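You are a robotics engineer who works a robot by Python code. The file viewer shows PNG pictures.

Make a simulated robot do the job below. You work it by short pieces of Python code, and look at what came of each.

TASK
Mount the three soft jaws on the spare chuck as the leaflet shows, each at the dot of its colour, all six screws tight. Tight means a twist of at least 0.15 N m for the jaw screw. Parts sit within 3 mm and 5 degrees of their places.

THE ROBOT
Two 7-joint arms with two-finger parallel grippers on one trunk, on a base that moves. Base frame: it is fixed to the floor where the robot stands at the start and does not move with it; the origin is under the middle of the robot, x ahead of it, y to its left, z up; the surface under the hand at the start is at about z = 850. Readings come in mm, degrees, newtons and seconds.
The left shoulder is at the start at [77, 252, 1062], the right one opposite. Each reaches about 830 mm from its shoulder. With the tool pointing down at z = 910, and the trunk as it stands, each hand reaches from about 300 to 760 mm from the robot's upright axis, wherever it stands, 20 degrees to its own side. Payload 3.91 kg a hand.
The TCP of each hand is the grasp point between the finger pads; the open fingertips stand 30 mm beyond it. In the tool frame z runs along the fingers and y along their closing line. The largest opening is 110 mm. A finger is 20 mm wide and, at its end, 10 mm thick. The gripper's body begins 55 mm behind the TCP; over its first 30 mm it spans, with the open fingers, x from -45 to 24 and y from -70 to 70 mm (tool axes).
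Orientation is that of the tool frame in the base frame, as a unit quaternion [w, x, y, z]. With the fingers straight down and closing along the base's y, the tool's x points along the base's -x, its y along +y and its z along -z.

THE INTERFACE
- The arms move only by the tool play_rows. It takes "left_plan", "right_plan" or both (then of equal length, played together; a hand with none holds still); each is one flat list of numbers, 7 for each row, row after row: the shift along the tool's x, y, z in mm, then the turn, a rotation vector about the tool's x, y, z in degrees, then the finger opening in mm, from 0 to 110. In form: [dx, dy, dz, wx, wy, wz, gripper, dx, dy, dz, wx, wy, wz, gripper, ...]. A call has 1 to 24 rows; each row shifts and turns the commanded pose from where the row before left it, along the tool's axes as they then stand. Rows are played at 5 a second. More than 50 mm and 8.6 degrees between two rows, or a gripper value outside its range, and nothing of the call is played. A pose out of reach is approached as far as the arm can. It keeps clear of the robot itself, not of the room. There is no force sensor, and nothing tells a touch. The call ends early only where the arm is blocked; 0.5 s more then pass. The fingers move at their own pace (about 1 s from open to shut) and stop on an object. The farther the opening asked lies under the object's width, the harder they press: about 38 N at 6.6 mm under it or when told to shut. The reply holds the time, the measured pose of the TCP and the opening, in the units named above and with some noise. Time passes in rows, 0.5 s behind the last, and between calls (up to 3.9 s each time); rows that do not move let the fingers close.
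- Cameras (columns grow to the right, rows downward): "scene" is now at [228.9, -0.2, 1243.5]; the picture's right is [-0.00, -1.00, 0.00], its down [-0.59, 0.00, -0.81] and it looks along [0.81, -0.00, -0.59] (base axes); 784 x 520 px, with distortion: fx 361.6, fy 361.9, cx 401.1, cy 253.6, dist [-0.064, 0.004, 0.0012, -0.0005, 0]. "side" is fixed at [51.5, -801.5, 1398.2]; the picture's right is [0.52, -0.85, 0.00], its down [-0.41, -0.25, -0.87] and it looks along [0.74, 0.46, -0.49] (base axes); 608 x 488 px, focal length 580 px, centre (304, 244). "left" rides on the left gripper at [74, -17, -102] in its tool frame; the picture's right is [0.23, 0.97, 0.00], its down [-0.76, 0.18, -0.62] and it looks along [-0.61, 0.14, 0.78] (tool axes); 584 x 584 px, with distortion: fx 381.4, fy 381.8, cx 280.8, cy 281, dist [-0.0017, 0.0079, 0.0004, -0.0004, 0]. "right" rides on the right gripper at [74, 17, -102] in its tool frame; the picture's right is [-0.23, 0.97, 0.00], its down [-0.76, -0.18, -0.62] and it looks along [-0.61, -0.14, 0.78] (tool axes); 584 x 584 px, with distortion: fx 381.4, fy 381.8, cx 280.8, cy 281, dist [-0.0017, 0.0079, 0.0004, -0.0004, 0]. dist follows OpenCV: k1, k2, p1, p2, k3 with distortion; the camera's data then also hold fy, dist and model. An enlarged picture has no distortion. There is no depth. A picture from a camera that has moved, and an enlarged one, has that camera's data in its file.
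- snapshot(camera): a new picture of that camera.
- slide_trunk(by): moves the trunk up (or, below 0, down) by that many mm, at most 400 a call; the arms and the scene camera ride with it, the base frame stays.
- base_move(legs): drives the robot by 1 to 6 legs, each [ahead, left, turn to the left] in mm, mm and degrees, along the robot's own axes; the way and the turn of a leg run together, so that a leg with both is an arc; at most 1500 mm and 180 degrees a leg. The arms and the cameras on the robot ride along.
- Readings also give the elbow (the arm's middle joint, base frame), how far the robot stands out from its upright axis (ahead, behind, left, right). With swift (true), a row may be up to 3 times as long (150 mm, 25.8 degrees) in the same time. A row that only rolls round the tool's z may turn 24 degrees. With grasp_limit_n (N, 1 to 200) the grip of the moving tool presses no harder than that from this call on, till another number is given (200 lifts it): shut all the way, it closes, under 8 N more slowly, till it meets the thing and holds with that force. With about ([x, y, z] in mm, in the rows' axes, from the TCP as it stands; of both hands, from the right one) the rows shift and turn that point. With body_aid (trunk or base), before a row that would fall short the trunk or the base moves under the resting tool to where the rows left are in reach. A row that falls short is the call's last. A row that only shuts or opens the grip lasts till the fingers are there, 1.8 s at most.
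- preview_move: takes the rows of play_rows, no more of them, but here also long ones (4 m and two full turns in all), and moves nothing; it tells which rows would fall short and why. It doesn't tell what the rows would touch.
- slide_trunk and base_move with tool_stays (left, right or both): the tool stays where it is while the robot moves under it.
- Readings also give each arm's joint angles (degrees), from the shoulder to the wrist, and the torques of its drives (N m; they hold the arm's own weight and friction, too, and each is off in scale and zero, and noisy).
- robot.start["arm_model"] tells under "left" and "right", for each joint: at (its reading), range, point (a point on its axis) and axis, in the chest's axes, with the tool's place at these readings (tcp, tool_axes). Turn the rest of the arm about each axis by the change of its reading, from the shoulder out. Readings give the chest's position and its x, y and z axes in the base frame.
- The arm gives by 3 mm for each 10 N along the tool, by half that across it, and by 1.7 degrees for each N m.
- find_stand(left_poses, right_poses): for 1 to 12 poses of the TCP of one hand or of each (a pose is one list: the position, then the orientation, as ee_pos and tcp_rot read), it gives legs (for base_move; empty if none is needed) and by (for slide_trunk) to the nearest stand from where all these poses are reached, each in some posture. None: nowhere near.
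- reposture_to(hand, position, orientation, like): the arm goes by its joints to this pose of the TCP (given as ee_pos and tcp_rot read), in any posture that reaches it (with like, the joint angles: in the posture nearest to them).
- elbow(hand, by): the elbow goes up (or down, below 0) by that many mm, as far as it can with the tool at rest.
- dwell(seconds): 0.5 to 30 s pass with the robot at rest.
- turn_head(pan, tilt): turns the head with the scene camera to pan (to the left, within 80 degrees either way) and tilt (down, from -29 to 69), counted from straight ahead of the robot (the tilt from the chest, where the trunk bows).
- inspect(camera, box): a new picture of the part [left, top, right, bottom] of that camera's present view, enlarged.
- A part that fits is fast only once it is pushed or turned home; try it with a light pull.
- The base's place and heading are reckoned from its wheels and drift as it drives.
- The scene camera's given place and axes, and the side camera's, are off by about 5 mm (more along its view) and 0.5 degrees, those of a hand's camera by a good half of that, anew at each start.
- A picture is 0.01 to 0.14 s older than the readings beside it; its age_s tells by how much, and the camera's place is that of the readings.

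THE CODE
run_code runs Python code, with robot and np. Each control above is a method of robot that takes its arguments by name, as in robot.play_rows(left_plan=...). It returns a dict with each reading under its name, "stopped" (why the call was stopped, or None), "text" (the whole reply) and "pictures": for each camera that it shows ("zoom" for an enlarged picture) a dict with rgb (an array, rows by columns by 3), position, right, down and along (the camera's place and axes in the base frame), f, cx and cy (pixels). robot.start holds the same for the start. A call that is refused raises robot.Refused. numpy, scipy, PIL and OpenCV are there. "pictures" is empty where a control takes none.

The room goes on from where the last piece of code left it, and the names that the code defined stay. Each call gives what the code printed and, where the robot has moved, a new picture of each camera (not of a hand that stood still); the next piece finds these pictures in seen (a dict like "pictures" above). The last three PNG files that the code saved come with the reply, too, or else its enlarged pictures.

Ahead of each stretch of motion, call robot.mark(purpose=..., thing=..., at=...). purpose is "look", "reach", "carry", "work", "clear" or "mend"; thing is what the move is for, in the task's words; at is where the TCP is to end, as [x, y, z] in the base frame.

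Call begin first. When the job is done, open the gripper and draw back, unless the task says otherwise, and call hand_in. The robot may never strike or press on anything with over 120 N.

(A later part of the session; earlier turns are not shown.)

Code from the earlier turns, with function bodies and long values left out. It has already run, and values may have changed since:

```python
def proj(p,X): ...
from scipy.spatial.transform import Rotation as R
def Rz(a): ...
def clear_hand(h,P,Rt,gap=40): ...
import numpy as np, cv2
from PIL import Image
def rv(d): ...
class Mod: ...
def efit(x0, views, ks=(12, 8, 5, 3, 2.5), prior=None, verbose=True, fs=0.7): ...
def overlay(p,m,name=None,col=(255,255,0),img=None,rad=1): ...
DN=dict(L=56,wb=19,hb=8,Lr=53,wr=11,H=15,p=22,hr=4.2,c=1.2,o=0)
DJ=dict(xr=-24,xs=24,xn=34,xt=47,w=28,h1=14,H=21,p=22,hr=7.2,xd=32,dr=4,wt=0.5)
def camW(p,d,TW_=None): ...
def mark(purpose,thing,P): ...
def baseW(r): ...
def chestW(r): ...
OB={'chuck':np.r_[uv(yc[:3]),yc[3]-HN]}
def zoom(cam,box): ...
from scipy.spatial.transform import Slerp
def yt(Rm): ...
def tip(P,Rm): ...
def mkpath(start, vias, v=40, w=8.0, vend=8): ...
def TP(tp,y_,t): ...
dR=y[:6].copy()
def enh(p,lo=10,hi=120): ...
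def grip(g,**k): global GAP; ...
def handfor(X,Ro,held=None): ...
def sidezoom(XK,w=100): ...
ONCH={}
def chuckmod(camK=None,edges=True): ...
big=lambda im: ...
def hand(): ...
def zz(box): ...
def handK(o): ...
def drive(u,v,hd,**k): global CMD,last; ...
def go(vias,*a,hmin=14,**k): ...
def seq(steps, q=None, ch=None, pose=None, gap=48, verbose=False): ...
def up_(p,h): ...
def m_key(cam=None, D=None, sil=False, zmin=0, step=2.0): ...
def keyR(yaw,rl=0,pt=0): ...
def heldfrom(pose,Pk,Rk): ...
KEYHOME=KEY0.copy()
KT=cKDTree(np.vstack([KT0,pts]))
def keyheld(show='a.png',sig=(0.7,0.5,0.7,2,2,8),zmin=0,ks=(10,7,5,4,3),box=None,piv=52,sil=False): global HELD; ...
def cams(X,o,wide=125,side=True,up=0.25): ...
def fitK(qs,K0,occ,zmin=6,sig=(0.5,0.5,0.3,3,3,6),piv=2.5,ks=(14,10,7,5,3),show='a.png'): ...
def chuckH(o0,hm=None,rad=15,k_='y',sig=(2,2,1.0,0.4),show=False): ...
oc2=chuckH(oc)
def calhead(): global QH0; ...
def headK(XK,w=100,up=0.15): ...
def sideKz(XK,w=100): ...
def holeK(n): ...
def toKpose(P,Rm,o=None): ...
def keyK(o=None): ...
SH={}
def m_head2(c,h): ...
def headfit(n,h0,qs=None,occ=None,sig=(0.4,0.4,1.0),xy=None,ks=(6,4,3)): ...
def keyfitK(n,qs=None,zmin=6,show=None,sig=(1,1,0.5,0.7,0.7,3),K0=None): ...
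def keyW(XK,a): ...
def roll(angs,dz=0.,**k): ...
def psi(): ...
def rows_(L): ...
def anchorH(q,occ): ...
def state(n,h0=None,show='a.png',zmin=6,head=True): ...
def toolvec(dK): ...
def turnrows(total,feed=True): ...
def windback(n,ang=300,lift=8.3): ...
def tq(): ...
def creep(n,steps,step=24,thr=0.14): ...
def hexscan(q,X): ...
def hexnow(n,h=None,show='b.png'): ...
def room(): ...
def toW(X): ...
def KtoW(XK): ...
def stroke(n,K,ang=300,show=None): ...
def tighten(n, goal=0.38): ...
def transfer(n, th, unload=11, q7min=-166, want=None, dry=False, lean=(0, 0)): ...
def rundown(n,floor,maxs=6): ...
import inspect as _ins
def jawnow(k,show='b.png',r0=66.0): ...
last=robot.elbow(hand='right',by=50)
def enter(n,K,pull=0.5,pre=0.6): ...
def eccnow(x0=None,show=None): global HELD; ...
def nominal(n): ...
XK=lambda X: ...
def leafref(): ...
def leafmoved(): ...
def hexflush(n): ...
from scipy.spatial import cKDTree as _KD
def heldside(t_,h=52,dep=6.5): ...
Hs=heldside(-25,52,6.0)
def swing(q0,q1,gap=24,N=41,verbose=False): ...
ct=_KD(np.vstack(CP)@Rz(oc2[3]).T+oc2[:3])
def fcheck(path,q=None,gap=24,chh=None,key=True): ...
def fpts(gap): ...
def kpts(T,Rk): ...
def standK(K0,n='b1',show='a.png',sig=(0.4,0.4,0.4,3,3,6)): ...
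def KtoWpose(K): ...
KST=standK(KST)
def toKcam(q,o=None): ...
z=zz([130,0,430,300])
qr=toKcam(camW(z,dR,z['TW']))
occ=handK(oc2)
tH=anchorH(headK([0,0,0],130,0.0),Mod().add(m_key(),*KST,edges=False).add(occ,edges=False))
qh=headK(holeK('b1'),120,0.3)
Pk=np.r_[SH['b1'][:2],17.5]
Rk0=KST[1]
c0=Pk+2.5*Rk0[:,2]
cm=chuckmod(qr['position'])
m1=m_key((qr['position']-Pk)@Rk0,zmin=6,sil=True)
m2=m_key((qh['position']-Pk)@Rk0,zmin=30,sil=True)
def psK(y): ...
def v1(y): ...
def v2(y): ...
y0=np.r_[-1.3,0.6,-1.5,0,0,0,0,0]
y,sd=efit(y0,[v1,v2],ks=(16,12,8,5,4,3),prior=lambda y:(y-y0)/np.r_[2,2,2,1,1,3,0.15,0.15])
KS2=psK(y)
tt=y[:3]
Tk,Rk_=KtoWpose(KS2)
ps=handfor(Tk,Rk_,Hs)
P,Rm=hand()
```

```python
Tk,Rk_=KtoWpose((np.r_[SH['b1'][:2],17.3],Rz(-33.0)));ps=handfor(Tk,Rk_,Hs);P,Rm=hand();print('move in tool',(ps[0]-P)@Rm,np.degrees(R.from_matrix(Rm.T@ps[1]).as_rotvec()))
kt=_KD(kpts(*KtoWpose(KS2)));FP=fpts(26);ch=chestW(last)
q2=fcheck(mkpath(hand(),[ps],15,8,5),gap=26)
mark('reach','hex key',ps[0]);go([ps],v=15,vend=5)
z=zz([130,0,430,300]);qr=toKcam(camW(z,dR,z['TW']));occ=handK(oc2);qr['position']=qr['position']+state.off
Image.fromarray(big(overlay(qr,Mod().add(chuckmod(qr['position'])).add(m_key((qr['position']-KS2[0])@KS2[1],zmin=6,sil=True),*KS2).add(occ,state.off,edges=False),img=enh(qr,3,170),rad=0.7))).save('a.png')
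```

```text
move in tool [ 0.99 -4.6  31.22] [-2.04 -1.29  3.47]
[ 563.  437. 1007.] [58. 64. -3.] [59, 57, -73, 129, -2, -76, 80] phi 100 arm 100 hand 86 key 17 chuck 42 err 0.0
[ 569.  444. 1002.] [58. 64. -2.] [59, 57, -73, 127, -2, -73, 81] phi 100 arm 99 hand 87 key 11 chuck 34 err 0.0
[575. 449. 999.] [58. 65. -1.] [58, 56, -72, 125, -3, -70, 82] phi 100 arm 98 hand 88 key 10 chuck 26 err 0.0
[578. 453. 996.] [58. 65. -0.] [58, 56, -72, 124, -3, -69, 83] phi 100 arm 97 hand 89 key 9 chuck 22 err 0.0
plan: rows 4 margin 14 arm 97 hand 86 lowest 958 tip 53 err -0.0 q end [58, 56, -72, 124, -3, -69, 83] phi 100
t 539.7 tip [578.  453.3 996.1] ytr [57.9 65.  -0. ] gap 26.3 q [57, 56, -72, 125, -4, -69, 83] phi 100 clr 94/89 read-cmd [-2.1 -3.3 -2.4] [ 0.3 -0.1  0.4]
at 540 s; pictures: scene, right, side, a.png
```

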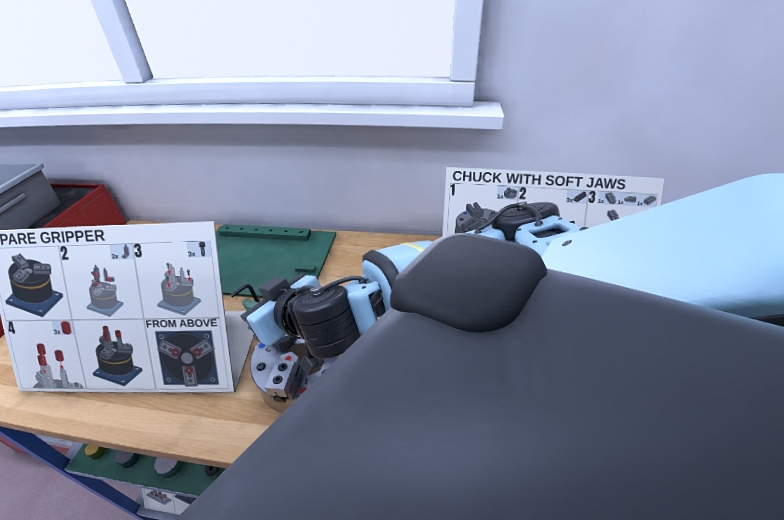

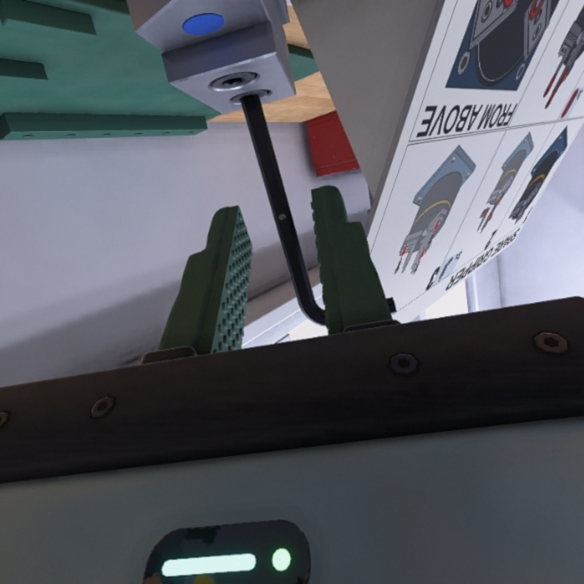

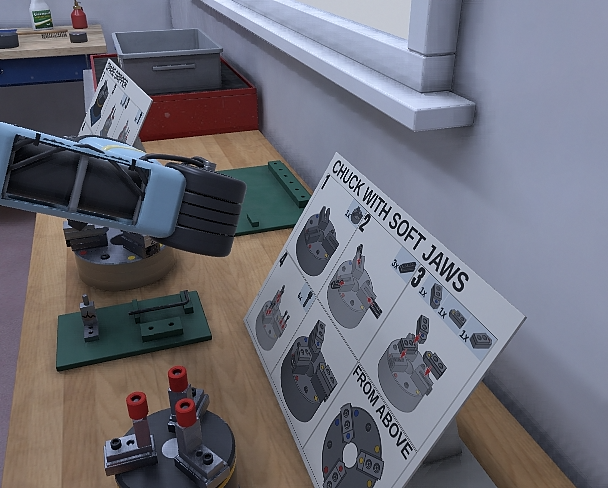

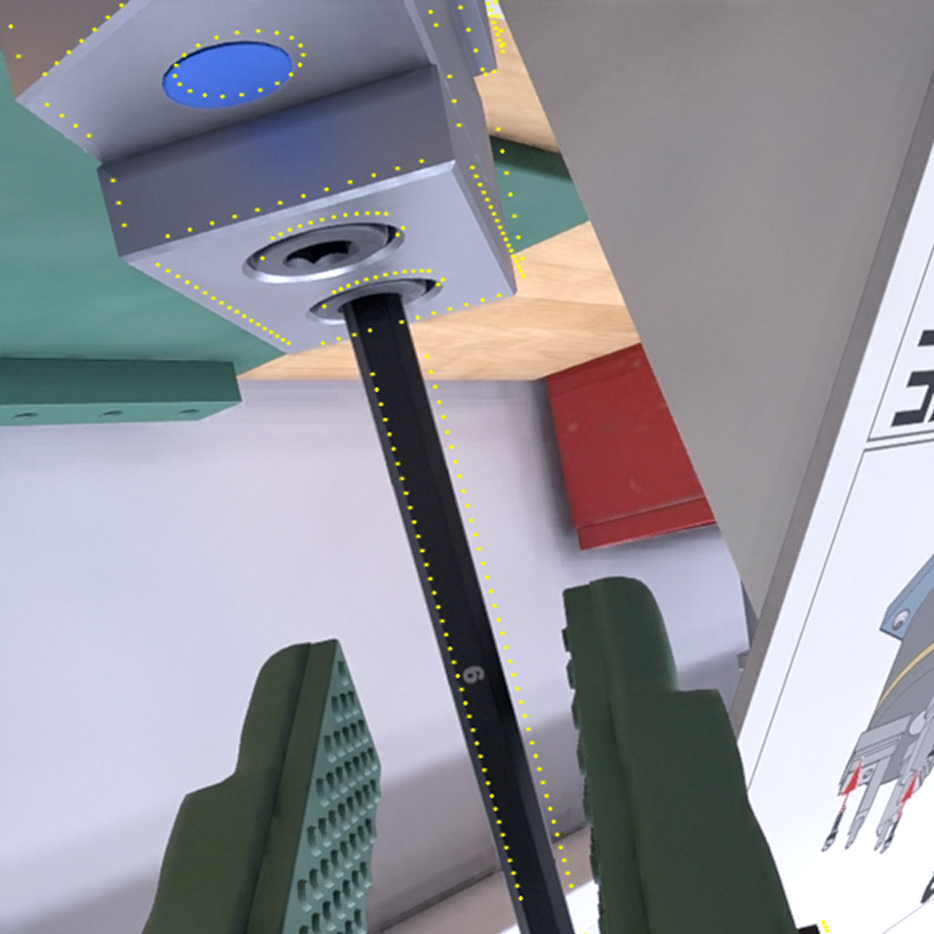

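```python
def handoff(K,fitkey_=False):
    z=zz([130,0,430,330]);qr=toKcam(camW(z,dR,z['TW']));occ=handK(oc2);cm=chuckmod(qr['position']);c0=K[0]+2.5*K[1][:,2];m1=m_key((qr['position']-K[0])@K[1],zmin=6,sil=True)
    def pk(y): Rp=rv(y[3:6])@K[1];return c0-2.5*Rp[:,2],Rp
    def v1(y):
        q=dict(qr);q['position']=qr['position']+y[:3];return q,Mod().add(cm).add(m1,*pk(y)).add(occ,y[:3],edges=False)
    y0=np.r_[state.off,0,0,0];s_=1.5 if fitkey_ else 0.05
    y,sd=efit(y0,[v1],ks=(14,10,7,5,3),prior=lambda y:(y-y0)/np.r_[1.5,1.5,1.5,s_,s_,s_*3]);print(y,sd)
    Image.fromarray(big(overlay(*v1(y),img=enh(qr,3,170),rad=0.7))).save('a.png');state.off=y[:3];return pk(y)
handoff(KS2);Tk,Rk_=KtoWpose((np.r_[SH['b1'][:2],17.3],Rz(-33.0)));ps=handfor(Tk,Rk_,Hs);P,Rm=hand();print('rest in tool',(ps[0]-P)@Rm)
grip(0,grasp_limit_n=25)
KS3=handoff((np.r_[SH['b1'][:2],17.3],rv([0,0,0])@Rz(-33.0)),True);HELD=heldfrom(hand(),*KtoWpose(KS3));print(HELD,Hs,np.degrees(KS3[1][:2,2]))
```

```text
n [234] rms 0.49
[ 1.13  1.44 -1.64 -0.01 -0.02 -0.01] [0.05 0.05 0.03 0.02 0.02 0.07]
rest in tool [-0.43 -1.12 -0.46]
gap 5.9
n [195] rms 0.51
[ 0.19  1.66 -1.89 -1.51  0.91 -3.3 ] [0.05 0.06 0.03 0.28 0.18 1.15]
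(array([46.58, -0.21, 45.18]), array([[-0.03,  0.45, -0.89],
       [ 1.  ,  0.06, -0.  ],
       [ 0.05, -0.89, -0.45]])) (array([47.13,  0.  , 45.98]), array([[-0.  ,  0.42, -0.91],
       [ 1.  ,  0.  , -0.  ],
       [-0.  , -0.91, -0.42]])) [0.95 1.49]
at 541 s; pictures: scene, right, side, a.png
```

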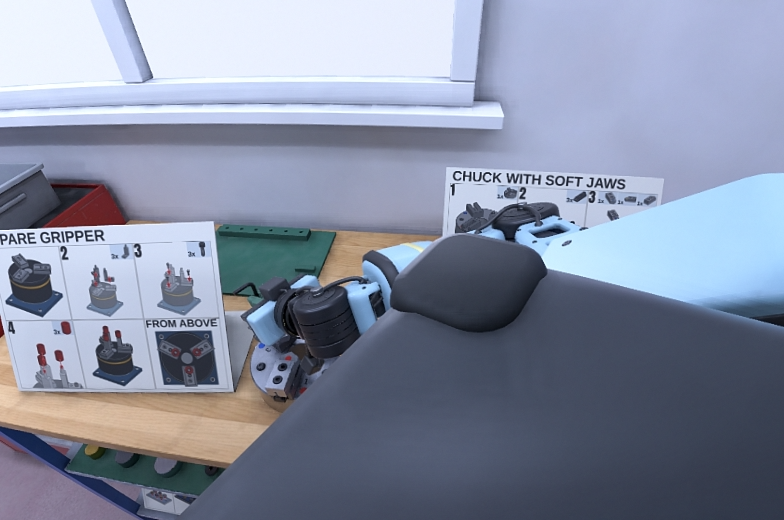

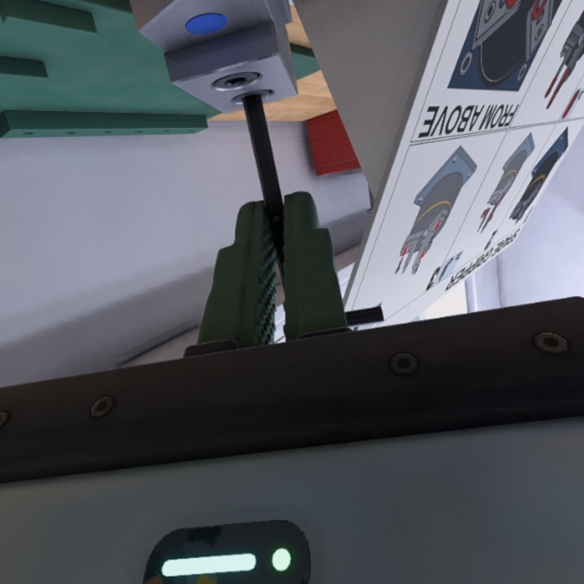

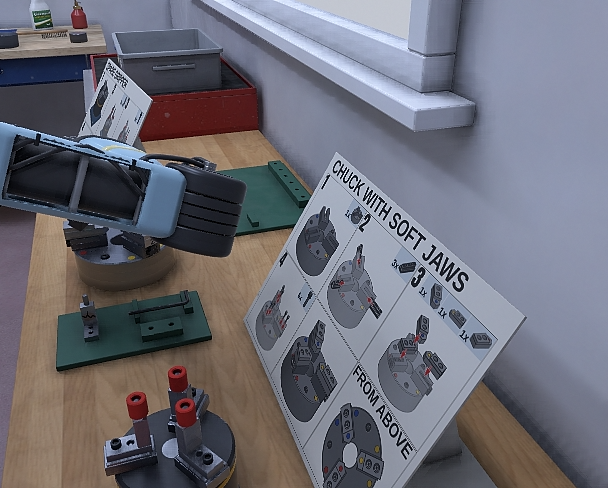

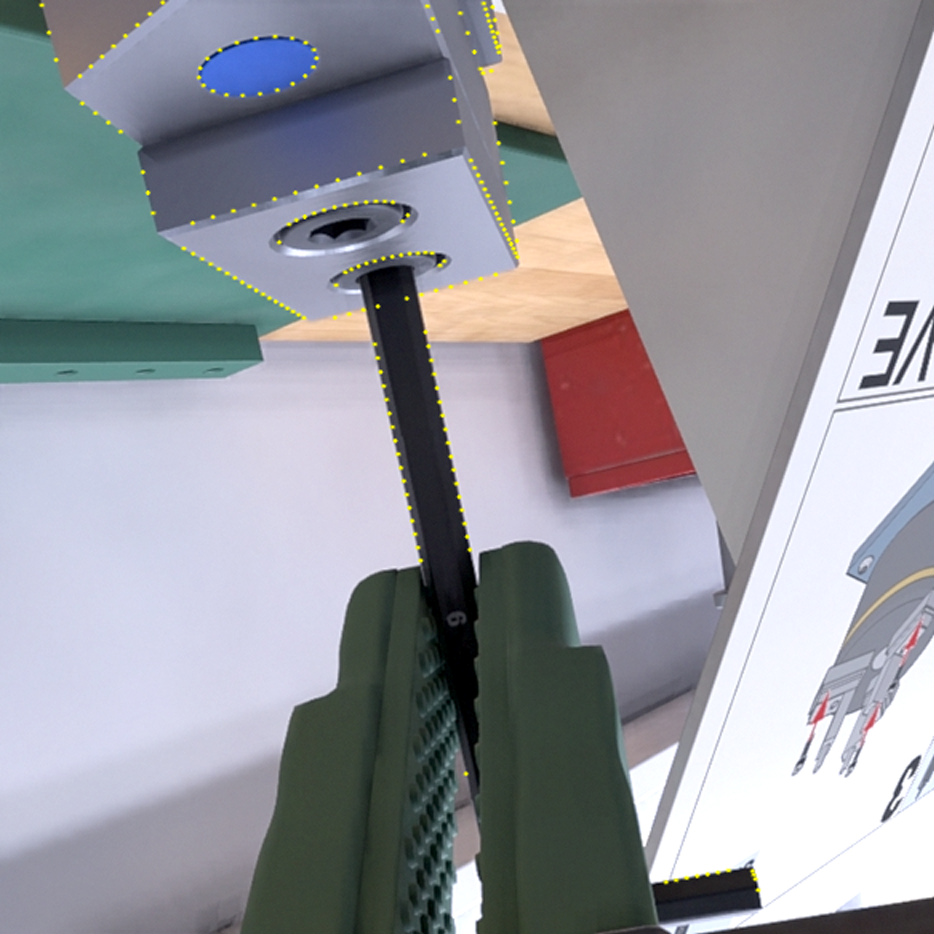

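```python
print(last['left_ee_pos'],last['left_elbow'],last['stands out'],last['robot x, y, heading'],toW(np.array(last['left_ee_pos'])) if 'toW' in globals() else '')
Rh=keyR(KEYHOME[3]);home=handfor(KEYHOME[:3],Rh);print(np.round(yt(home[1]),1),tip(*home))
def kcheck(path):
    o=[]
    for P,Rm in path:
        X=kpts(P+Rm@HELD[0],Rm@HELD[1]);o.append((KT.query(X)[0].min(),ct.query(X)[0].min(),X[:,2].min()))
    return np.round(o)
DV=150;hov=(home[0]+[0,-DV,52],home[1]);t0=tip(*hand())
vias=[up_(hand(),16),TP(t0+[45,-22,24],44,44),TP([700,350,990],18,5),hov]
path=mkpath(hand(),vias,40,8,8);FP=fpts(6);q1=fcheck(path,gap=6,key=False);print(kcheck(path).T)
p,h=baseW(last);seq([vias,(p[0],p[1]+DV,h),[home]],gap=22)
```

```text
[564.5, 495.8, 1238.7] [281.4, 523.0, 1300.7] [612.0, 280.0, 474.0, 584.0] [151.0, 32.0, 22.9] [ 139.51  735.97 1238.7 ]
[  0.3 -26.8   3.3] [750.86 449.55 868.06]
[ 578.  453. 1011.] [58. 65. -0.] [59, 57, -71, 126, -1, -70, 81] phi 100 arm 100 hand 98 key 0 chuck 30 err 0.0
[ 583.  451. 1016.] [54. 60.  0.] [62, 56, -69, 125, 8, -75, 79] phi 102 arm 112 hand 109 key 0 chuck 46 err 0.0
[ 599.  444. 1019.] [50. 53.  1.] [65, 55, -67, 124, 19, -80, 77] phi 102 arm 122 hand 100 key 0 chuck 59 err 0.0
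[ 617.  435. 1020.] [46. 47.  0.] [68, 55, -65, 121, 28, -84, 75] phi 103 arm 130 hand 90 key 0 chuck 63 err 0.0
[ 631.  425. 1020.] [41. 40.  1.] [69, 55, -63, 117, 36, -87, 74] phi 104 arm 132 hand 83 key 0 chuck 69 err 0.0
[ 645.  413. 1017.] [37. 34.  2.] [70, 56, -61, 113, 44, -89, 74] phi 105 arm 133 hand 77 key 0 chuck 77 err 0.0
[ 658.  398. 1013.] [33. 27.  2.] [71, 57, -59, 109, 51, -90, 73] phi 105 arm 134 hand 78 key 0 chuck 88 err 0.0
[ 671.  383. 1007.] [28. 20.  2.] [71, 57, -58, 105, 58, -92, 73] phi 106 arm 135 hand 88 key 0 chuck 95 err 0.0
[ 684.  368. 1000.] [24. 14.  2.] [71, 58, -57, 99, 64, -95, 72] phi 106 arm 135 hand 102 key 0 chuck 95 err 0.0
[696. 354. 992.] [19.  7.  0.] [71, 57, -56, 93, 69, -97, 70] phi 107 arm 135 hand 117 key 0 chuck 98 err 0.0
[708. 341. 983.] [15.  0.  1.] [71, 57, -54, 86, 74, -97, 68] phi 107 arm 119 hand 133 key 0 chuck 101 err 0.0
[720. 330. 971.] [12. -7.  2.] [70, 57, -53, 79, 79, -97, 65] phi 108 arm 97 hand 103 key 0 chuck 105 err 0.0
[731. 319. 955.] [  8. -14.   3.] [69, 56, -52, 70, 84, -98, 61] phi 108 arm 66 hand 66 key 0 chuck 112 err 0.0
[741. 309. 938.] [  4. -20.   3.] [68, 54, -51, 60, 87, -99, 57] phi 109 arm 36 hand 36 key 0 chuck 120 err 0.0
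[748. 303. 926.] [  2. -25.   3.] [69, 52, -51, 52, 89, -100, 53] phi 109 arm 22 hand 22 key 0 chuck 126 err 0.0
[751. 300. 920.] [  0. -27.   3.] [69, 51, -51, 46, 89, -101, 51] phi 110 arm 20 hand 20 key 0 chuck 130 err 0.0
[[ 54.  59.  55.  48.  48.  57.  74.  96. 120. 129. 121. 114. 107. 100.  96.  94.  94.]
 [  1.  11.  18.  23.  35.  47.  59.  63.  63.  64.  69.  73.  78.  84.  91.  97. 100.]
 [947. 962. 968. 973. 976. 978. 979. 978. 976. 974. 972. 968. 961. 951. 940. 932. 927.]]
plan: rows 16 margin 13 arm 20 hand 20 lowest 973 tip 52 err -0.0 q end [69, 51, -51, 47, 89, -101, 51] phi 110
drive (np.float64(96.53830860084659), np.float64(266.09141581269705), np.float64(60.65281150361645)) [ 21.  28. 129.] [751. 450. 920.]
plan: rows 3 margin 14 arm 31 hand 31 lowest 922 tip 168 err -0.0 q end [68, 47, -52, 40, 88, -97, 46] phi 109
at 541 s; pictures: none, as the robot has not moved
```

```python
DV=145;res=[]
for u in (725,740,755):
    for v in (305,320,335):
        for z_ in (930,950,970):
            for tl in (-8,-16,-24):
                po=TP([u,v,z_],4,tl);cs=[clear_hand('right',po[0]+[0,d,0],po[1],10)[0] for d in (0,DV/2,DV)];res.append((min(cs),u,v,z_,tl,*cs))
res.sort(reverse=True);print(np.round(res[:12]));print(np.round([r for r in res if r[4]==-16 and r[3]==950][:5]))
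```

```text
[[ 59. 755. 305. 930.  -8.  67.  67.  59.]
 [ 57. 755. 305. 950.  -8.  65.  66.  57.]
 [ 55. 755. 305. 970.  -8.  65.  66.  55.]
 [ 53. 740. 305. 930. -16.  53.  53.  53.]
 [ 53. 740. 335. 930. -16.  53.  53.  53.]
 [ 53. 740. 320. 930. -16.  53.  53.  53.]
 [ 53. 755. 320. 930.  -8.  67.  67.  53.]
 [ 52. 725. 305. 930. -16.  68.  68.  52.]
 [ 51. 740. 305. 950. -16.  51.  51.  51.]
 [ 51. 740. 335. 950. -16.  51.  51.  51.]
 [ 51. 740. 320. 950. -16.  51.  51.  51.]
 [ 51. 740. 305. 970. -16.  51.  51.  51.]]
[[ 51. 740. 305. 950. -16.  51.  51.  51.]
 [ 51. 740. 335. 950. -16.  51.  51.  51.]
 [ 51. 740. 320. 950. -16.  51.  51.  51.]
 [ 48. 725. 305. 950. -16.  66.  66.  48.]
 [ 40. 725. 320. 950. -16.  66.  66.  40.]]
at 541 s; pictures: none, as the robot has not moved
```

```python
print({k:np.round(v,1).tolist() if isinstance(v,np.ndarray) else v for k,v in OB.items()})
print(DN,DJ)
D=KT.data;s=D[(D[:,1]>440)&(D[:,1]<460)&(D[:,0]>780)];print(s[np.argsort(s[:,0])][:6],s[s[:,2]>1000][:,0].min(), s[(s[:,0]<930)&(s[:,2]>1000)][:,2].min() if len(s[(s[:,0]<930)&(s[:,2]>1000)]) else None)
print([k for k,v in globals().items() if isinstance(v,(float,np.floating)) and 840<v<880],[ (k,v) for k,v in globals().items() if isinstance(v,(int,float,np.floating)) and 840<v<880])
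```

```text
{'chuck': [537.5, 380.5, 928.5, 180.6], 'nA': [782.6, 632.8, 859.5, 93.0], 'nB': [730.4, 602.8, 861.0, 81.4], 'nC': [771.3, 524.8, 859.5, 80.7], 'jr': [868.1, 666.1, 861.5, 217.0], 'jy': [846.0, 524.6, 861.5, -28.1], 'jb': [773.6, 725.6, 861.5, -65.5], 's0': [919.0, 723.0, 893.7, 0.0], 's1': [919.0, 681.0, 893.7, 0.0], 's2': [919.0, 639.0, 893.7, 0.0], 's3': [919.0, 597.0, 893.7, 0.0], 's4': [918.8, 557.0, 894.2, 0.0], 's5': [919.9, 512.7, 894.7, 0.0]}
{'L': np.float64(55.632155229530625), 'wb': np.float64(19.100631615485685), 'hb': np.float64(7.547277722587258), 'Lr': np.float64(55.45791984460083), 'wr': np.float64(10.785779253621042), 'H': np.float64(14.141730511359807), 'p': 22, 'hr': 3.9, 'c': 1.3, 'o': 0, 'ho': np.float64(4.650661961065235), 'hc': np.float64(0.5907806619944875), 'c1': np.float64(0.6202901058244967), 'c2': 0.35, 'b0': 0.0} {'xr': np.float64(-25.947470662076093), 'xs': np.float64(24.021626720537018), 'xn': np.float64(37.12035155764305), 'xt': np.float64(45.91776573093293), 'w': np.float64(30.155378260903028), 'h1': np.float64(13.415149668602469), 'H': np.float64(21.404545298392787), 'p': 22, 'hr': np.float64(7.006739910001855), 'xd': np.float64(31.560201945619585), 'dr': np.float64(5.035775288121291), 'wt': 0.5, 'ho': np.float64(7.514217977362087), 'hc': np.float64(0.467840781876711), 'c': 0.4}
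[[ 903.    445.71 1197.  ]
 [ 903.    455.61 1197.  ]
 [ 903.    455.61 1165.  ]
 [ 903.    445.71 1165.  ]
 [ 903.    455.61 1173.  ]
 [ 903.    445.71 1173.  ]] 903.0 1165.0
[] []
at 541 s; pictures: none, as the robot has not moved
```

```python
ridep=TP([740,308,938],4,-16);t0=tip(*hand())
vias=[up_(hand(),17),TP(t0+[45,-22,26],44,44),TP([698,352,992],18,8),ridep]
path=mkpath(hand(),vias,40,8,6);print([tip(*p).round(1).tolist() for p in path[:4]]);print(kcheck(path).T)
mark('carry','hex key',ridep[0]);go(vias,vend=6)
y=keyheld(sil=False,piv=52,sig=(0.7,0.3,0.7,2,2,6));print(HELD)
```

```text
[[578.0, 453.3, 996.1], [578.0, 453.3, 1008.0], [581.1, 451.9, 1016.7], [595.6, 445.6, 1020.4]]
[[ 54.  58.  57.  50.  48.  55.  71.  93. 117. 131. 121. 113. 104.  97.  94.  92.]
 [  1.   9.  18.  23.  34.  46.  58.  64.  64.  64.  68.  72.  77.  82.  87.  89.]
 [947. 959. 969. 974. 977. 980. 980. 979. 977. 974. 971. 966. 957. 947. 940. 936.]]
plan: rows 15 margin 15 arm 51 hand 51 lowest 970 tip 53 err -0.0 q end [68, 54, -52, 64, 83, -99, 61] phi 108
t 544.8 tip [739.4 307.1 937.7] ytr [  4.3 -16.    0.1] gap 5.9 q [68, 55, -53, 65, 84, -99, 61] phi 107 clr 53/52 read-cmd [-1.2 -1.7 -0.6] [ 0.2 -0.   0.5] 
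n [115] rms 0.47
key shift [ 0.22  0.12  0.08  0.73 -0.02 -1.47] tip in hand [47.09 -0.03 44.67] axis [-0.898, -0.001, -0.439] gap 5.9
(array([47.09, -0.03, 44.67]), array([[-0.04,  0.44, -0.9 ],
       [ 1.  ,  0.08, -0.  ],
       [ 0.07, -0.9 , -0.44]]))
at 545 s; pictures: scene, right, side, a.png
```

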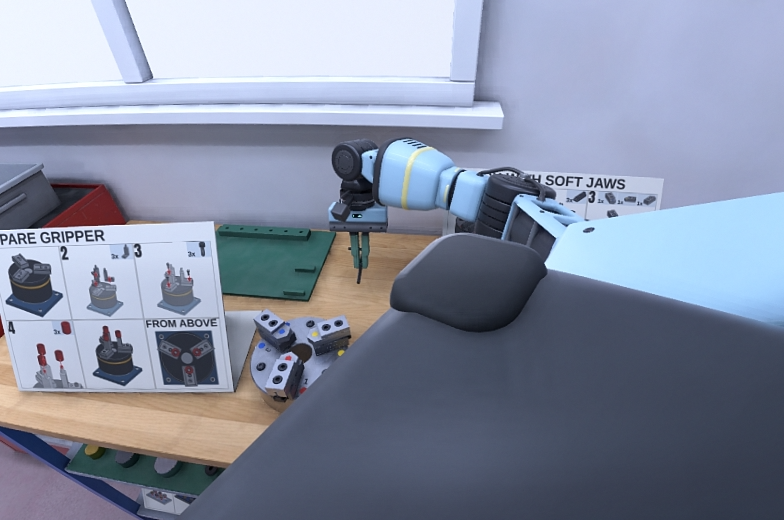

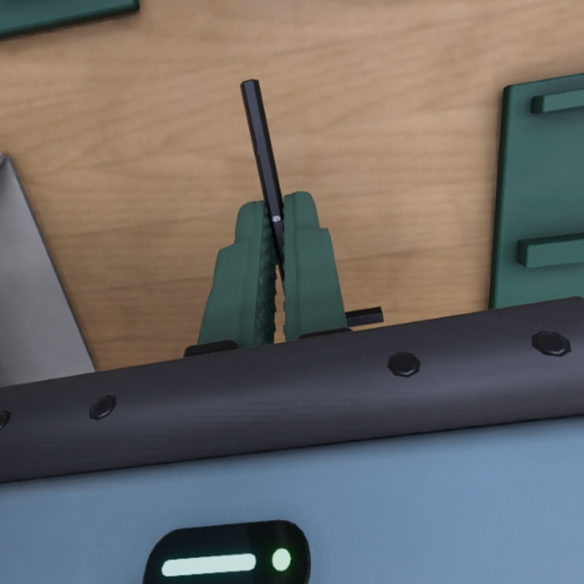

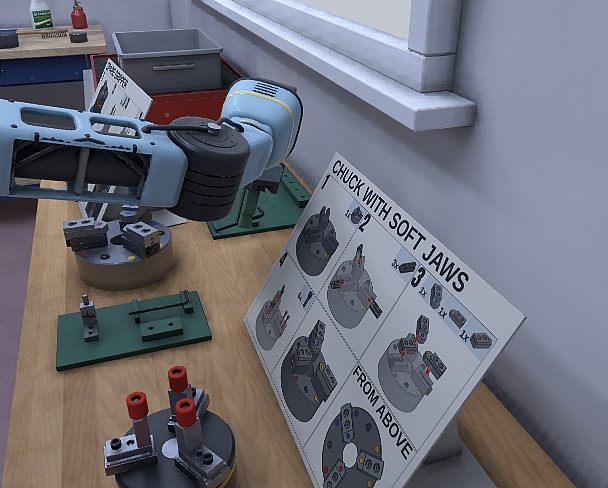

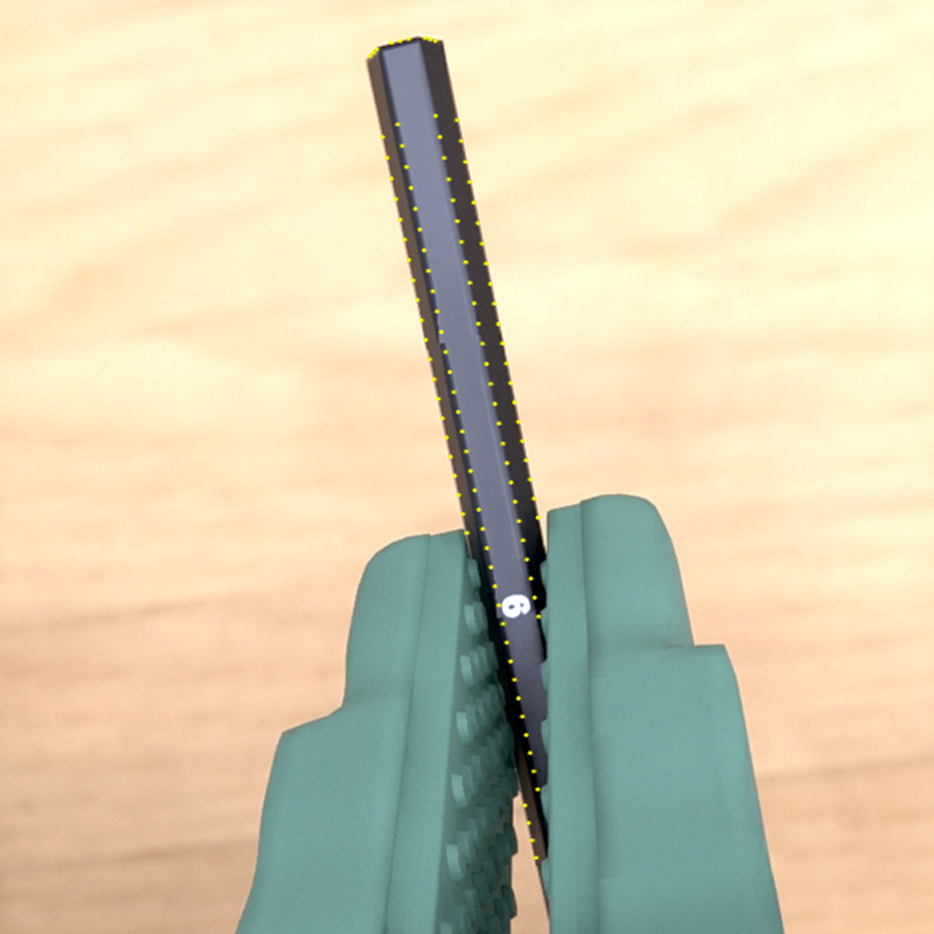

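```python
ims=[]
for n in ('r0','r1','y0','y1','b0','b1'):
    X,im=hexflush(n);ims.append(cv2.resize(im,(500,250)))
for k in 'ryb': y=jawnow(k,show=None)
Image.fromarray(np.vstack([np.hstack(ims[:3]),np.hstack(ims[3:])])).save('b.png')
q=headK([0,0,0],130,0.0);q2=sideKz([0,0,-15],130);Image.fromarray(np.hstack([enh(q,3,200),np.pad(enh(q2,3,200),((0,q['rgb'].shape[0]-q2['rgb'].shape[0]),(0,0),(0,0)))])).save('a.png')
zh=zoom('scene',[225,240,355,326]);zr=zz([384,60,584,290]);Image.fromarray(np.hstack([np.pad(enh(zh,3,200),((0,584-zh['rgb'].shape[0]),(0,0),(0,0))),enh(zr,3,200)])).save('c.png');print(zh['rgb'].shape,zr['rgb'].shape)
```

```text
r0 r 55.07 lat 0.27  proud 0.39 sd [0.05 0.05 0.06]
r0 [55.07  0.27 22.19] 27.607142699323504 0.3431086 20.37039322617298 0.19680452
r1 r 77.07 lat -0.05  proud 0.40 sd [0.04 0.05 0.06]
r1 [77.07 -0.05 22.2 ] 35.39780716466839 0.35633516 30.256815989847723 0.16759771
y0 r 54.83 lat -0.07  proud 0.33 sd [0.04 0.05 0.04]
y0 [-27.36  47.52  22.13] 28.24209750242656 0.30977923 23.617570546180673 0.20821887
y1 r 76.74 lat -0.47  proud 0.39 sd [0.05 0.05 0.05]
y1 [-37.96  66.69  22.19] 21.795384851968663 0.3285792 19.200887845509158 0.20220935
b0 r 55.52 lat -0.29  proud -0.43 sd [0.11 0.1  0.13]
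b0 [-28.01 -47.93  21.37] 33.368292691985744 0.321486 54.0728445859944 0.009792481
b1 r 76.99 lat -0.34  proud 0.43 sd [0.1  0.09 0.11]
b1 [-38.79 -66.51  22.23] 28.19555501623907 0.33396745 58.89129895437418 0.04440552
n [184, 183] rms 0.56
jaw r [66.76 -0.21  0.41 -0.23]
n [183, 155] rms 0.51
jaw y [66.34  0.23  0.57 -0.05]
n [189, 128] rms 0.51
jaw b [65.88  0.16  0.47 -0.12]
(521, 784, 3) (584, 584, 3)
at 545 s; pictures: b.png, a.png, c.png
```

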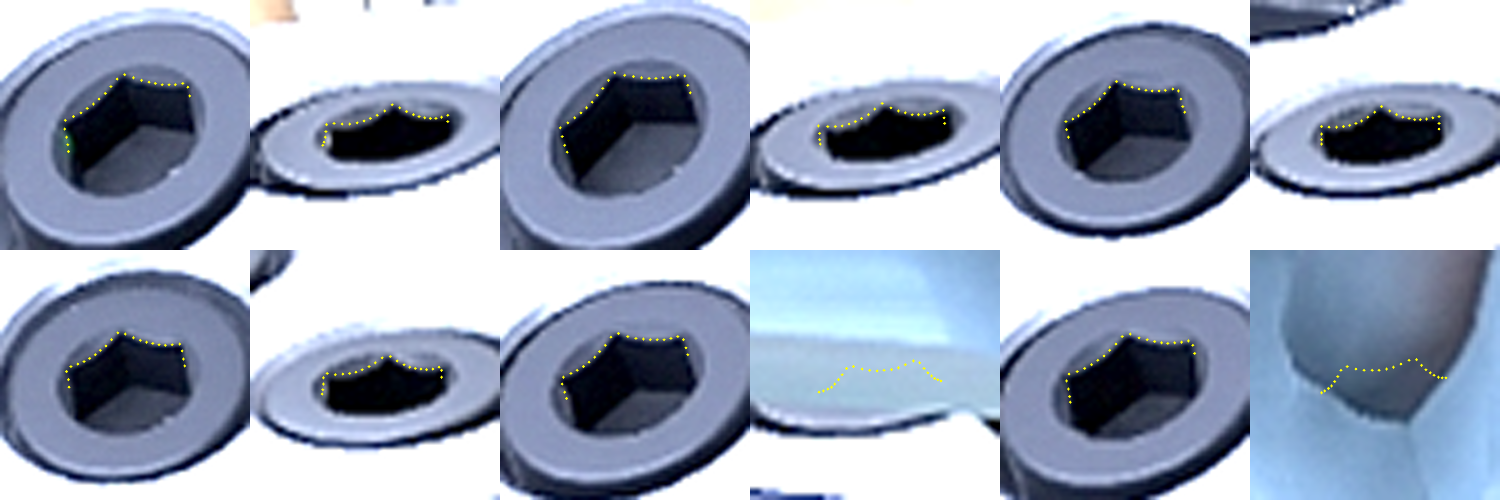

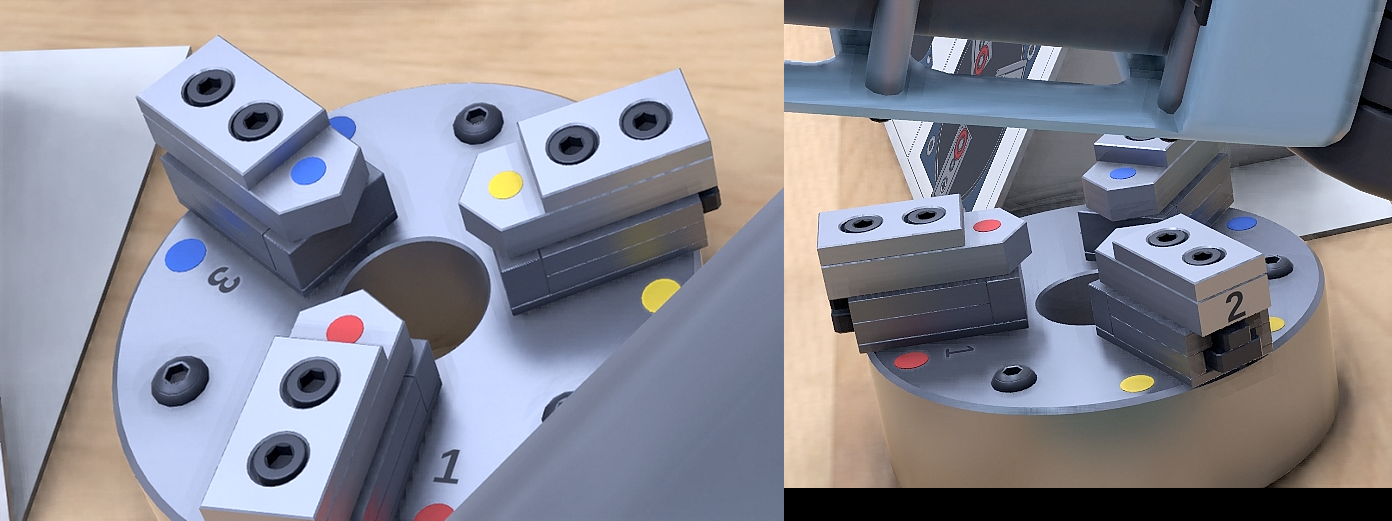

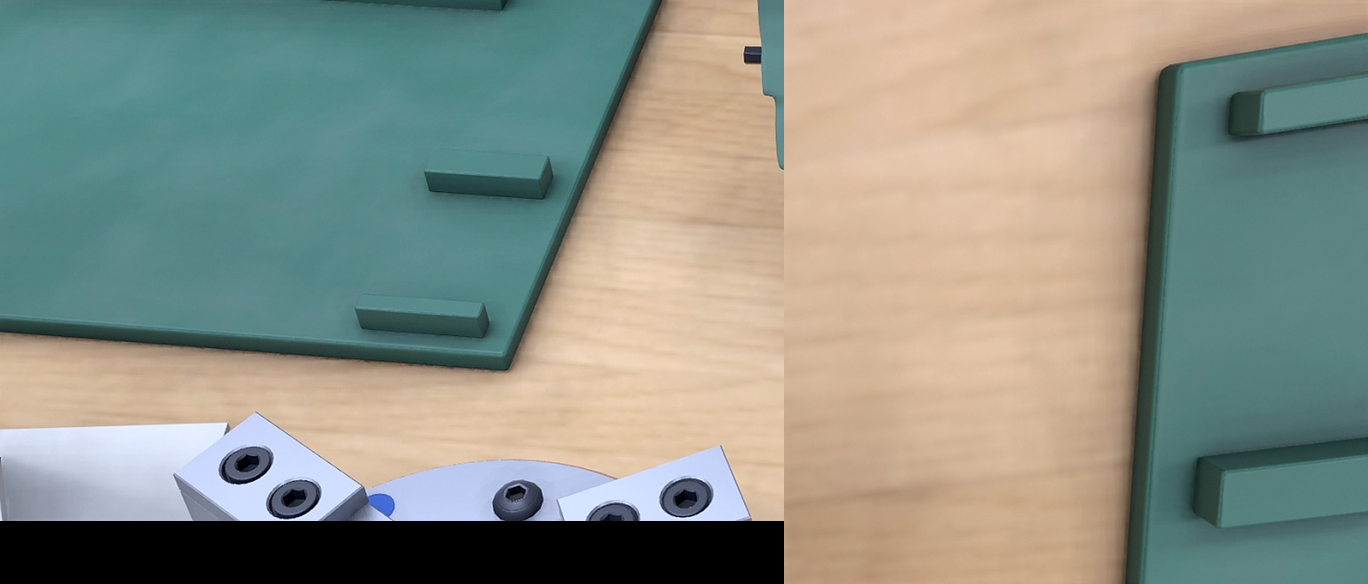

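```python
p,h=baseW(last);mark('carry','hex key',hand()[0]+[0,DV,0])
drive(p[0],p[1]+DV,h)
z=zz([110,0,480,370]);qr=camW(z,dR,z['TW'])
def m_rests(d=(712,720,783,797,443,487,861,872.6)):
    m=Mod();m.box(d[0],d[1],d[4],d[5],d[6],d[7]);m.box(d[2],d[3],d[4],d[5],d[6],d[7]);return m
im=enh(qr,3,170).copy()
for u in (712,720,783,797):
    for v in (443,487):
        x=proj(qr,np.array([[u,v,872.6]])).reshape(-1);cv2.circle(im,(int(x[0]),int(x[1])),2,(255,255,0),-1)
Image.fromarray(big(im)).save('a.png');print(im.shape,big(im).shape)
```

```text
ride clearance [ 53.  53. 131. 937.]
base [ 97.7  260.29] 60.9 None
t 546.7 tip [739.4 452.8 937.5] ytr [  4.6 -16.    0.1] gap 5.9 q [68, 55, -53, 64, 84, -99, 61] phi 107 clr 54/52 read-cmd [-1.1 -1.6 -0.4] [-0.  -0.1  0.2] 
(584, 584, 3) (934, 934, 3)
at 547 s; pictures: scene, right, left, side, a.png
```

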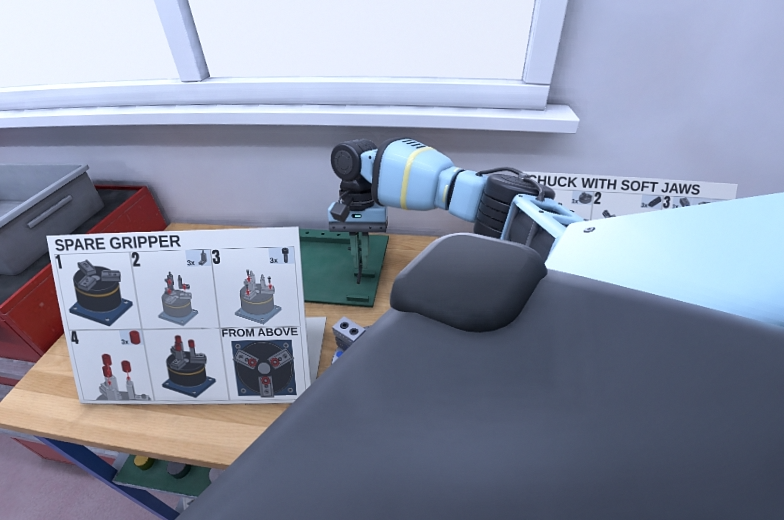

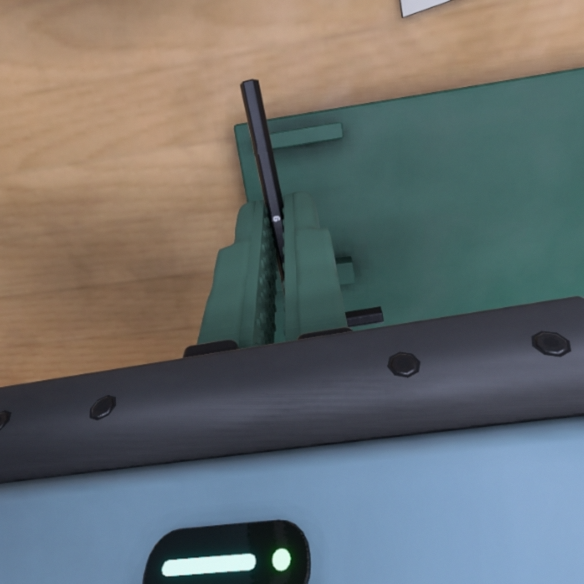

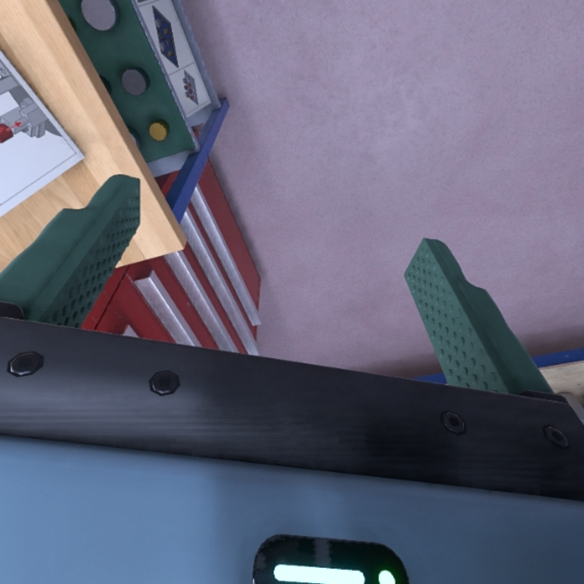

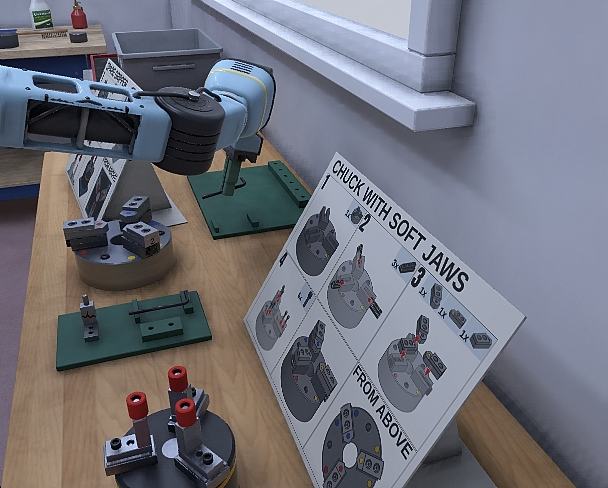

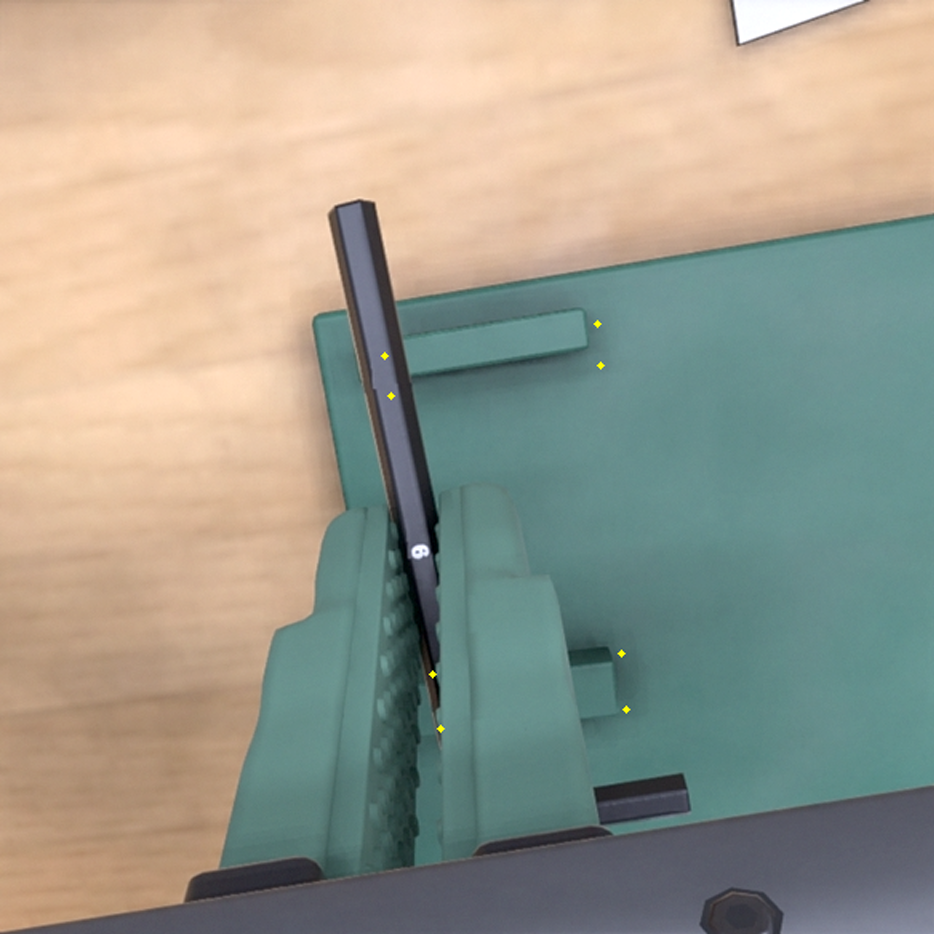

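```python
def hit(q,px,zz_):
    d=q['along']+(px[0]-q['cx'])/q['f']*q['right']+(px[1]-q['cy'])/q['f']*q['down'];return q['position']+d*(zz_-q['position'][2])/d[2]
s=584/934
for nm,px in (('A near far-end',(585,308)),('A back far-end',(588,347)),('A near',(403,337)),('A back',(410,376)),('B near end',(612,661)),('B back end',(616,714)),('mat corner',(318,317))):
    print(nm,hit(qr,(np.array(px)+0.5)*s-0.5,872.6 if nm[0]!='m' else 861).round(1))
c=[]
for k_,v_ in list(globals().items()):
    for j,w in enumerate(v_ if isinstance(v_,(list,tuple)) and len(v_)<40 else list(v_.values()) if isinstance(v_,dict) and 'rgb' not in v_ and len(v_)<60 else [v_]):
        if isinstance(w,dict) and 'rgb' in w and 'TW' in w:
            try:
                qq=camW(w,dR,w['TW']);x=proj(qq,np.array([[750,455,875.]])).reshape(-1);d=np.linalg.norm(qq['position']-[750,455,875])
                if 0<x[0]<584 and 0<x[1]<584 and d<400: c.append((k_,j,w));print(k_,j,qq['position'].round(),x.round(),w.get('gap'))
            except Exception as e: pass
```

```text
A near far-end [708.5 484.7 872.6]
A back far-end [716.  484.7 872.6]
A near [708.7 447.4 872.6]
A back [716.5 447.7 872.6]
B near end [784.6 484.6 872.6]
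B back end [798.1 484.6 872.6]
mat corner [702.3 428.6 861. ]
Z 22 [ 739.  430. 1006.] [497.  94.] None
Z 27 [ 491.  338. 1035.] [315. 219.] 29.9
Z 36 [ 725.  464. 1044.] [254. 302.] 22.0
z 0 [ 705.  468. 1084.] [291. 333.] 5.9
zs_ 0 [ 739.  430. 1006.] [497.  94.] None
zs_ 1 [ 491.  338. 1035.] [315. 219.] 29.9
zr 0 [ 705.  322. 1084.] [567. 286.] 5.9
at 547 s; pictures: none, as the robot has not moved
```

```python
zo=[w for k_,j,w in c if k_=='Z' and j==36][0];qo=camW(zo,dR,zo['TW'])
im=overlay(qo,Mod().add(m_key((qo['position']-KEYHOME[:3])@Rh),KEYHOME[:3],Rh),img=enh(qo,3,170),rad=0.7)
Image.fromarray(big(im)).save('a.png')
```

```text
at 547 s; pictures: a.png
```

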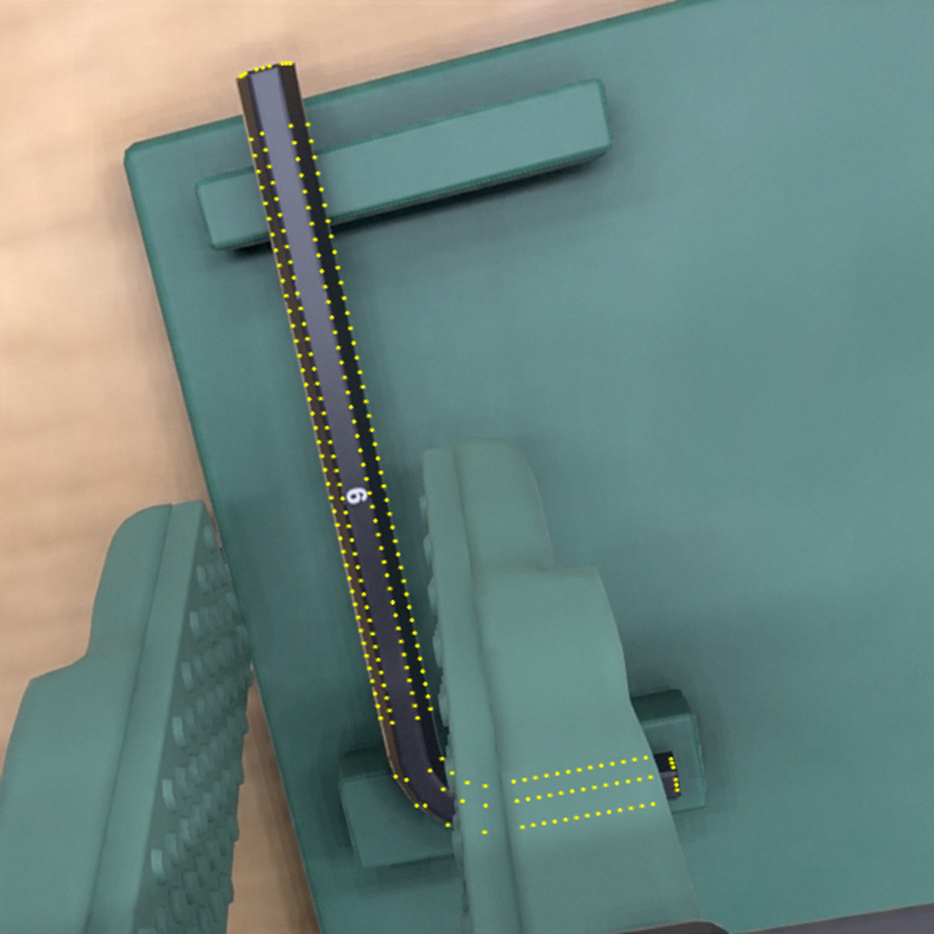

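```python
hp=lambda q,px,z_=872.6:hit(q,(np.array(px)+0.5)*s-0.5,z_)
old=np.array([hp(qo,p) for p in ((603,79),(610,147),(697,711),(705,806),(197,183),(213,248),(340,782),(358,866))]);print(old.round(1))
new=np.array([hp(qr,p) for p in ((585,308),(588,347),(612,661),(616,714))]);print(new-old[:4])
# height of the rests from the two-corner spacing: scale about the camera
sc=np.linalg.norm(old[2:4].mean(0)-old[:2].mean(0))/np.linalg.norm(new[2:4].mean(0)-new[:2].mean(0));print('scale',sc,'implied dz',(qr['position'][2]-872.6)*(1-sc))
dd=(new-old[:4]).mean(0);KH2=KEYHOME.copy();KH2[:2]+=dd[:2];print(KH2)
home=handfor(KH2[:3]+[0,0.7,0],keyR(KH2[3]));print(np.round(yt(home[1]),1),tip(*home),(fpts(6)@home[1].T+home[0])[:,2].min())
```

```text
[[711.3 484.9 872.6]
 [718.3 484.6 872.6]
 [786.4 485.7 872.6]
 [799.7 485.1 872.6]
 [711.6 437.9 872.6]
 [718.8 438.  872.6]
 [787.3 438.3 872.6]
 [799.8 438.1 872.6]]
[[-2.73 -0.2   0.  ]
 [-2.27  0.05  0.  ]
 [-1.73 -1.1   0.  ]
 [-1.64 -0.49  0.  ]]
scale 0.9897352674939744 implied dz 2.172494846181948
[700.34 448.24 875.46   0.26]
[  0.3 -26.1   4.8] [749.09 449.88 868.  ] 861.3734309673405
at 547 s; pictures: none, as the robot has not moved
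```

```python
h4=up_(home,4.5);Rv=Slerp([0,1],R.from_matrix([hand()[1],home[1]]))(0.8).as_matrix();via=(tip(*home)+[-1,0.3,24]-30*Rv[:,2],Rv)
mark('carry','hex key',home[0]);go([via,h4],v=30,vend=4)
z=zz([150,0,450,330]);qr=camW(z,dR,z['TW'])
zs=sidezoom((KH2[:3]+[45,15,0]-oc2[:3])@Rz(oc2[3]),130)
Image.fromarray(big(enh(qr,3,170))).save('a.png');Image.fromarray(big(enh(zs,3,170))).save('b.png');print(qr['rgb'].shape,zs['rgb'].shape)
```

```text
plan: rows 5 margin 16 arm 40 hand 40 lowest 927 tip 167 err -0.0 q end [67, 47, -51, 41, 88, -95, 47] phi 109
t 548.1 tip [749.1 449.9 872.5] ytr [  0.3 -26.1   4.8] gap 5.9 q [65, 48, -50, 43, 88, -95, 47] phi 109 clr 62/59 read-cmd [-1.3 -1.8 -0.3] [ 0.1 -0.3  0.3] 
(584, 584, 3) (488, 608, 3)
at 548 s; pictures: scene, right, side, a.png, b.png
```

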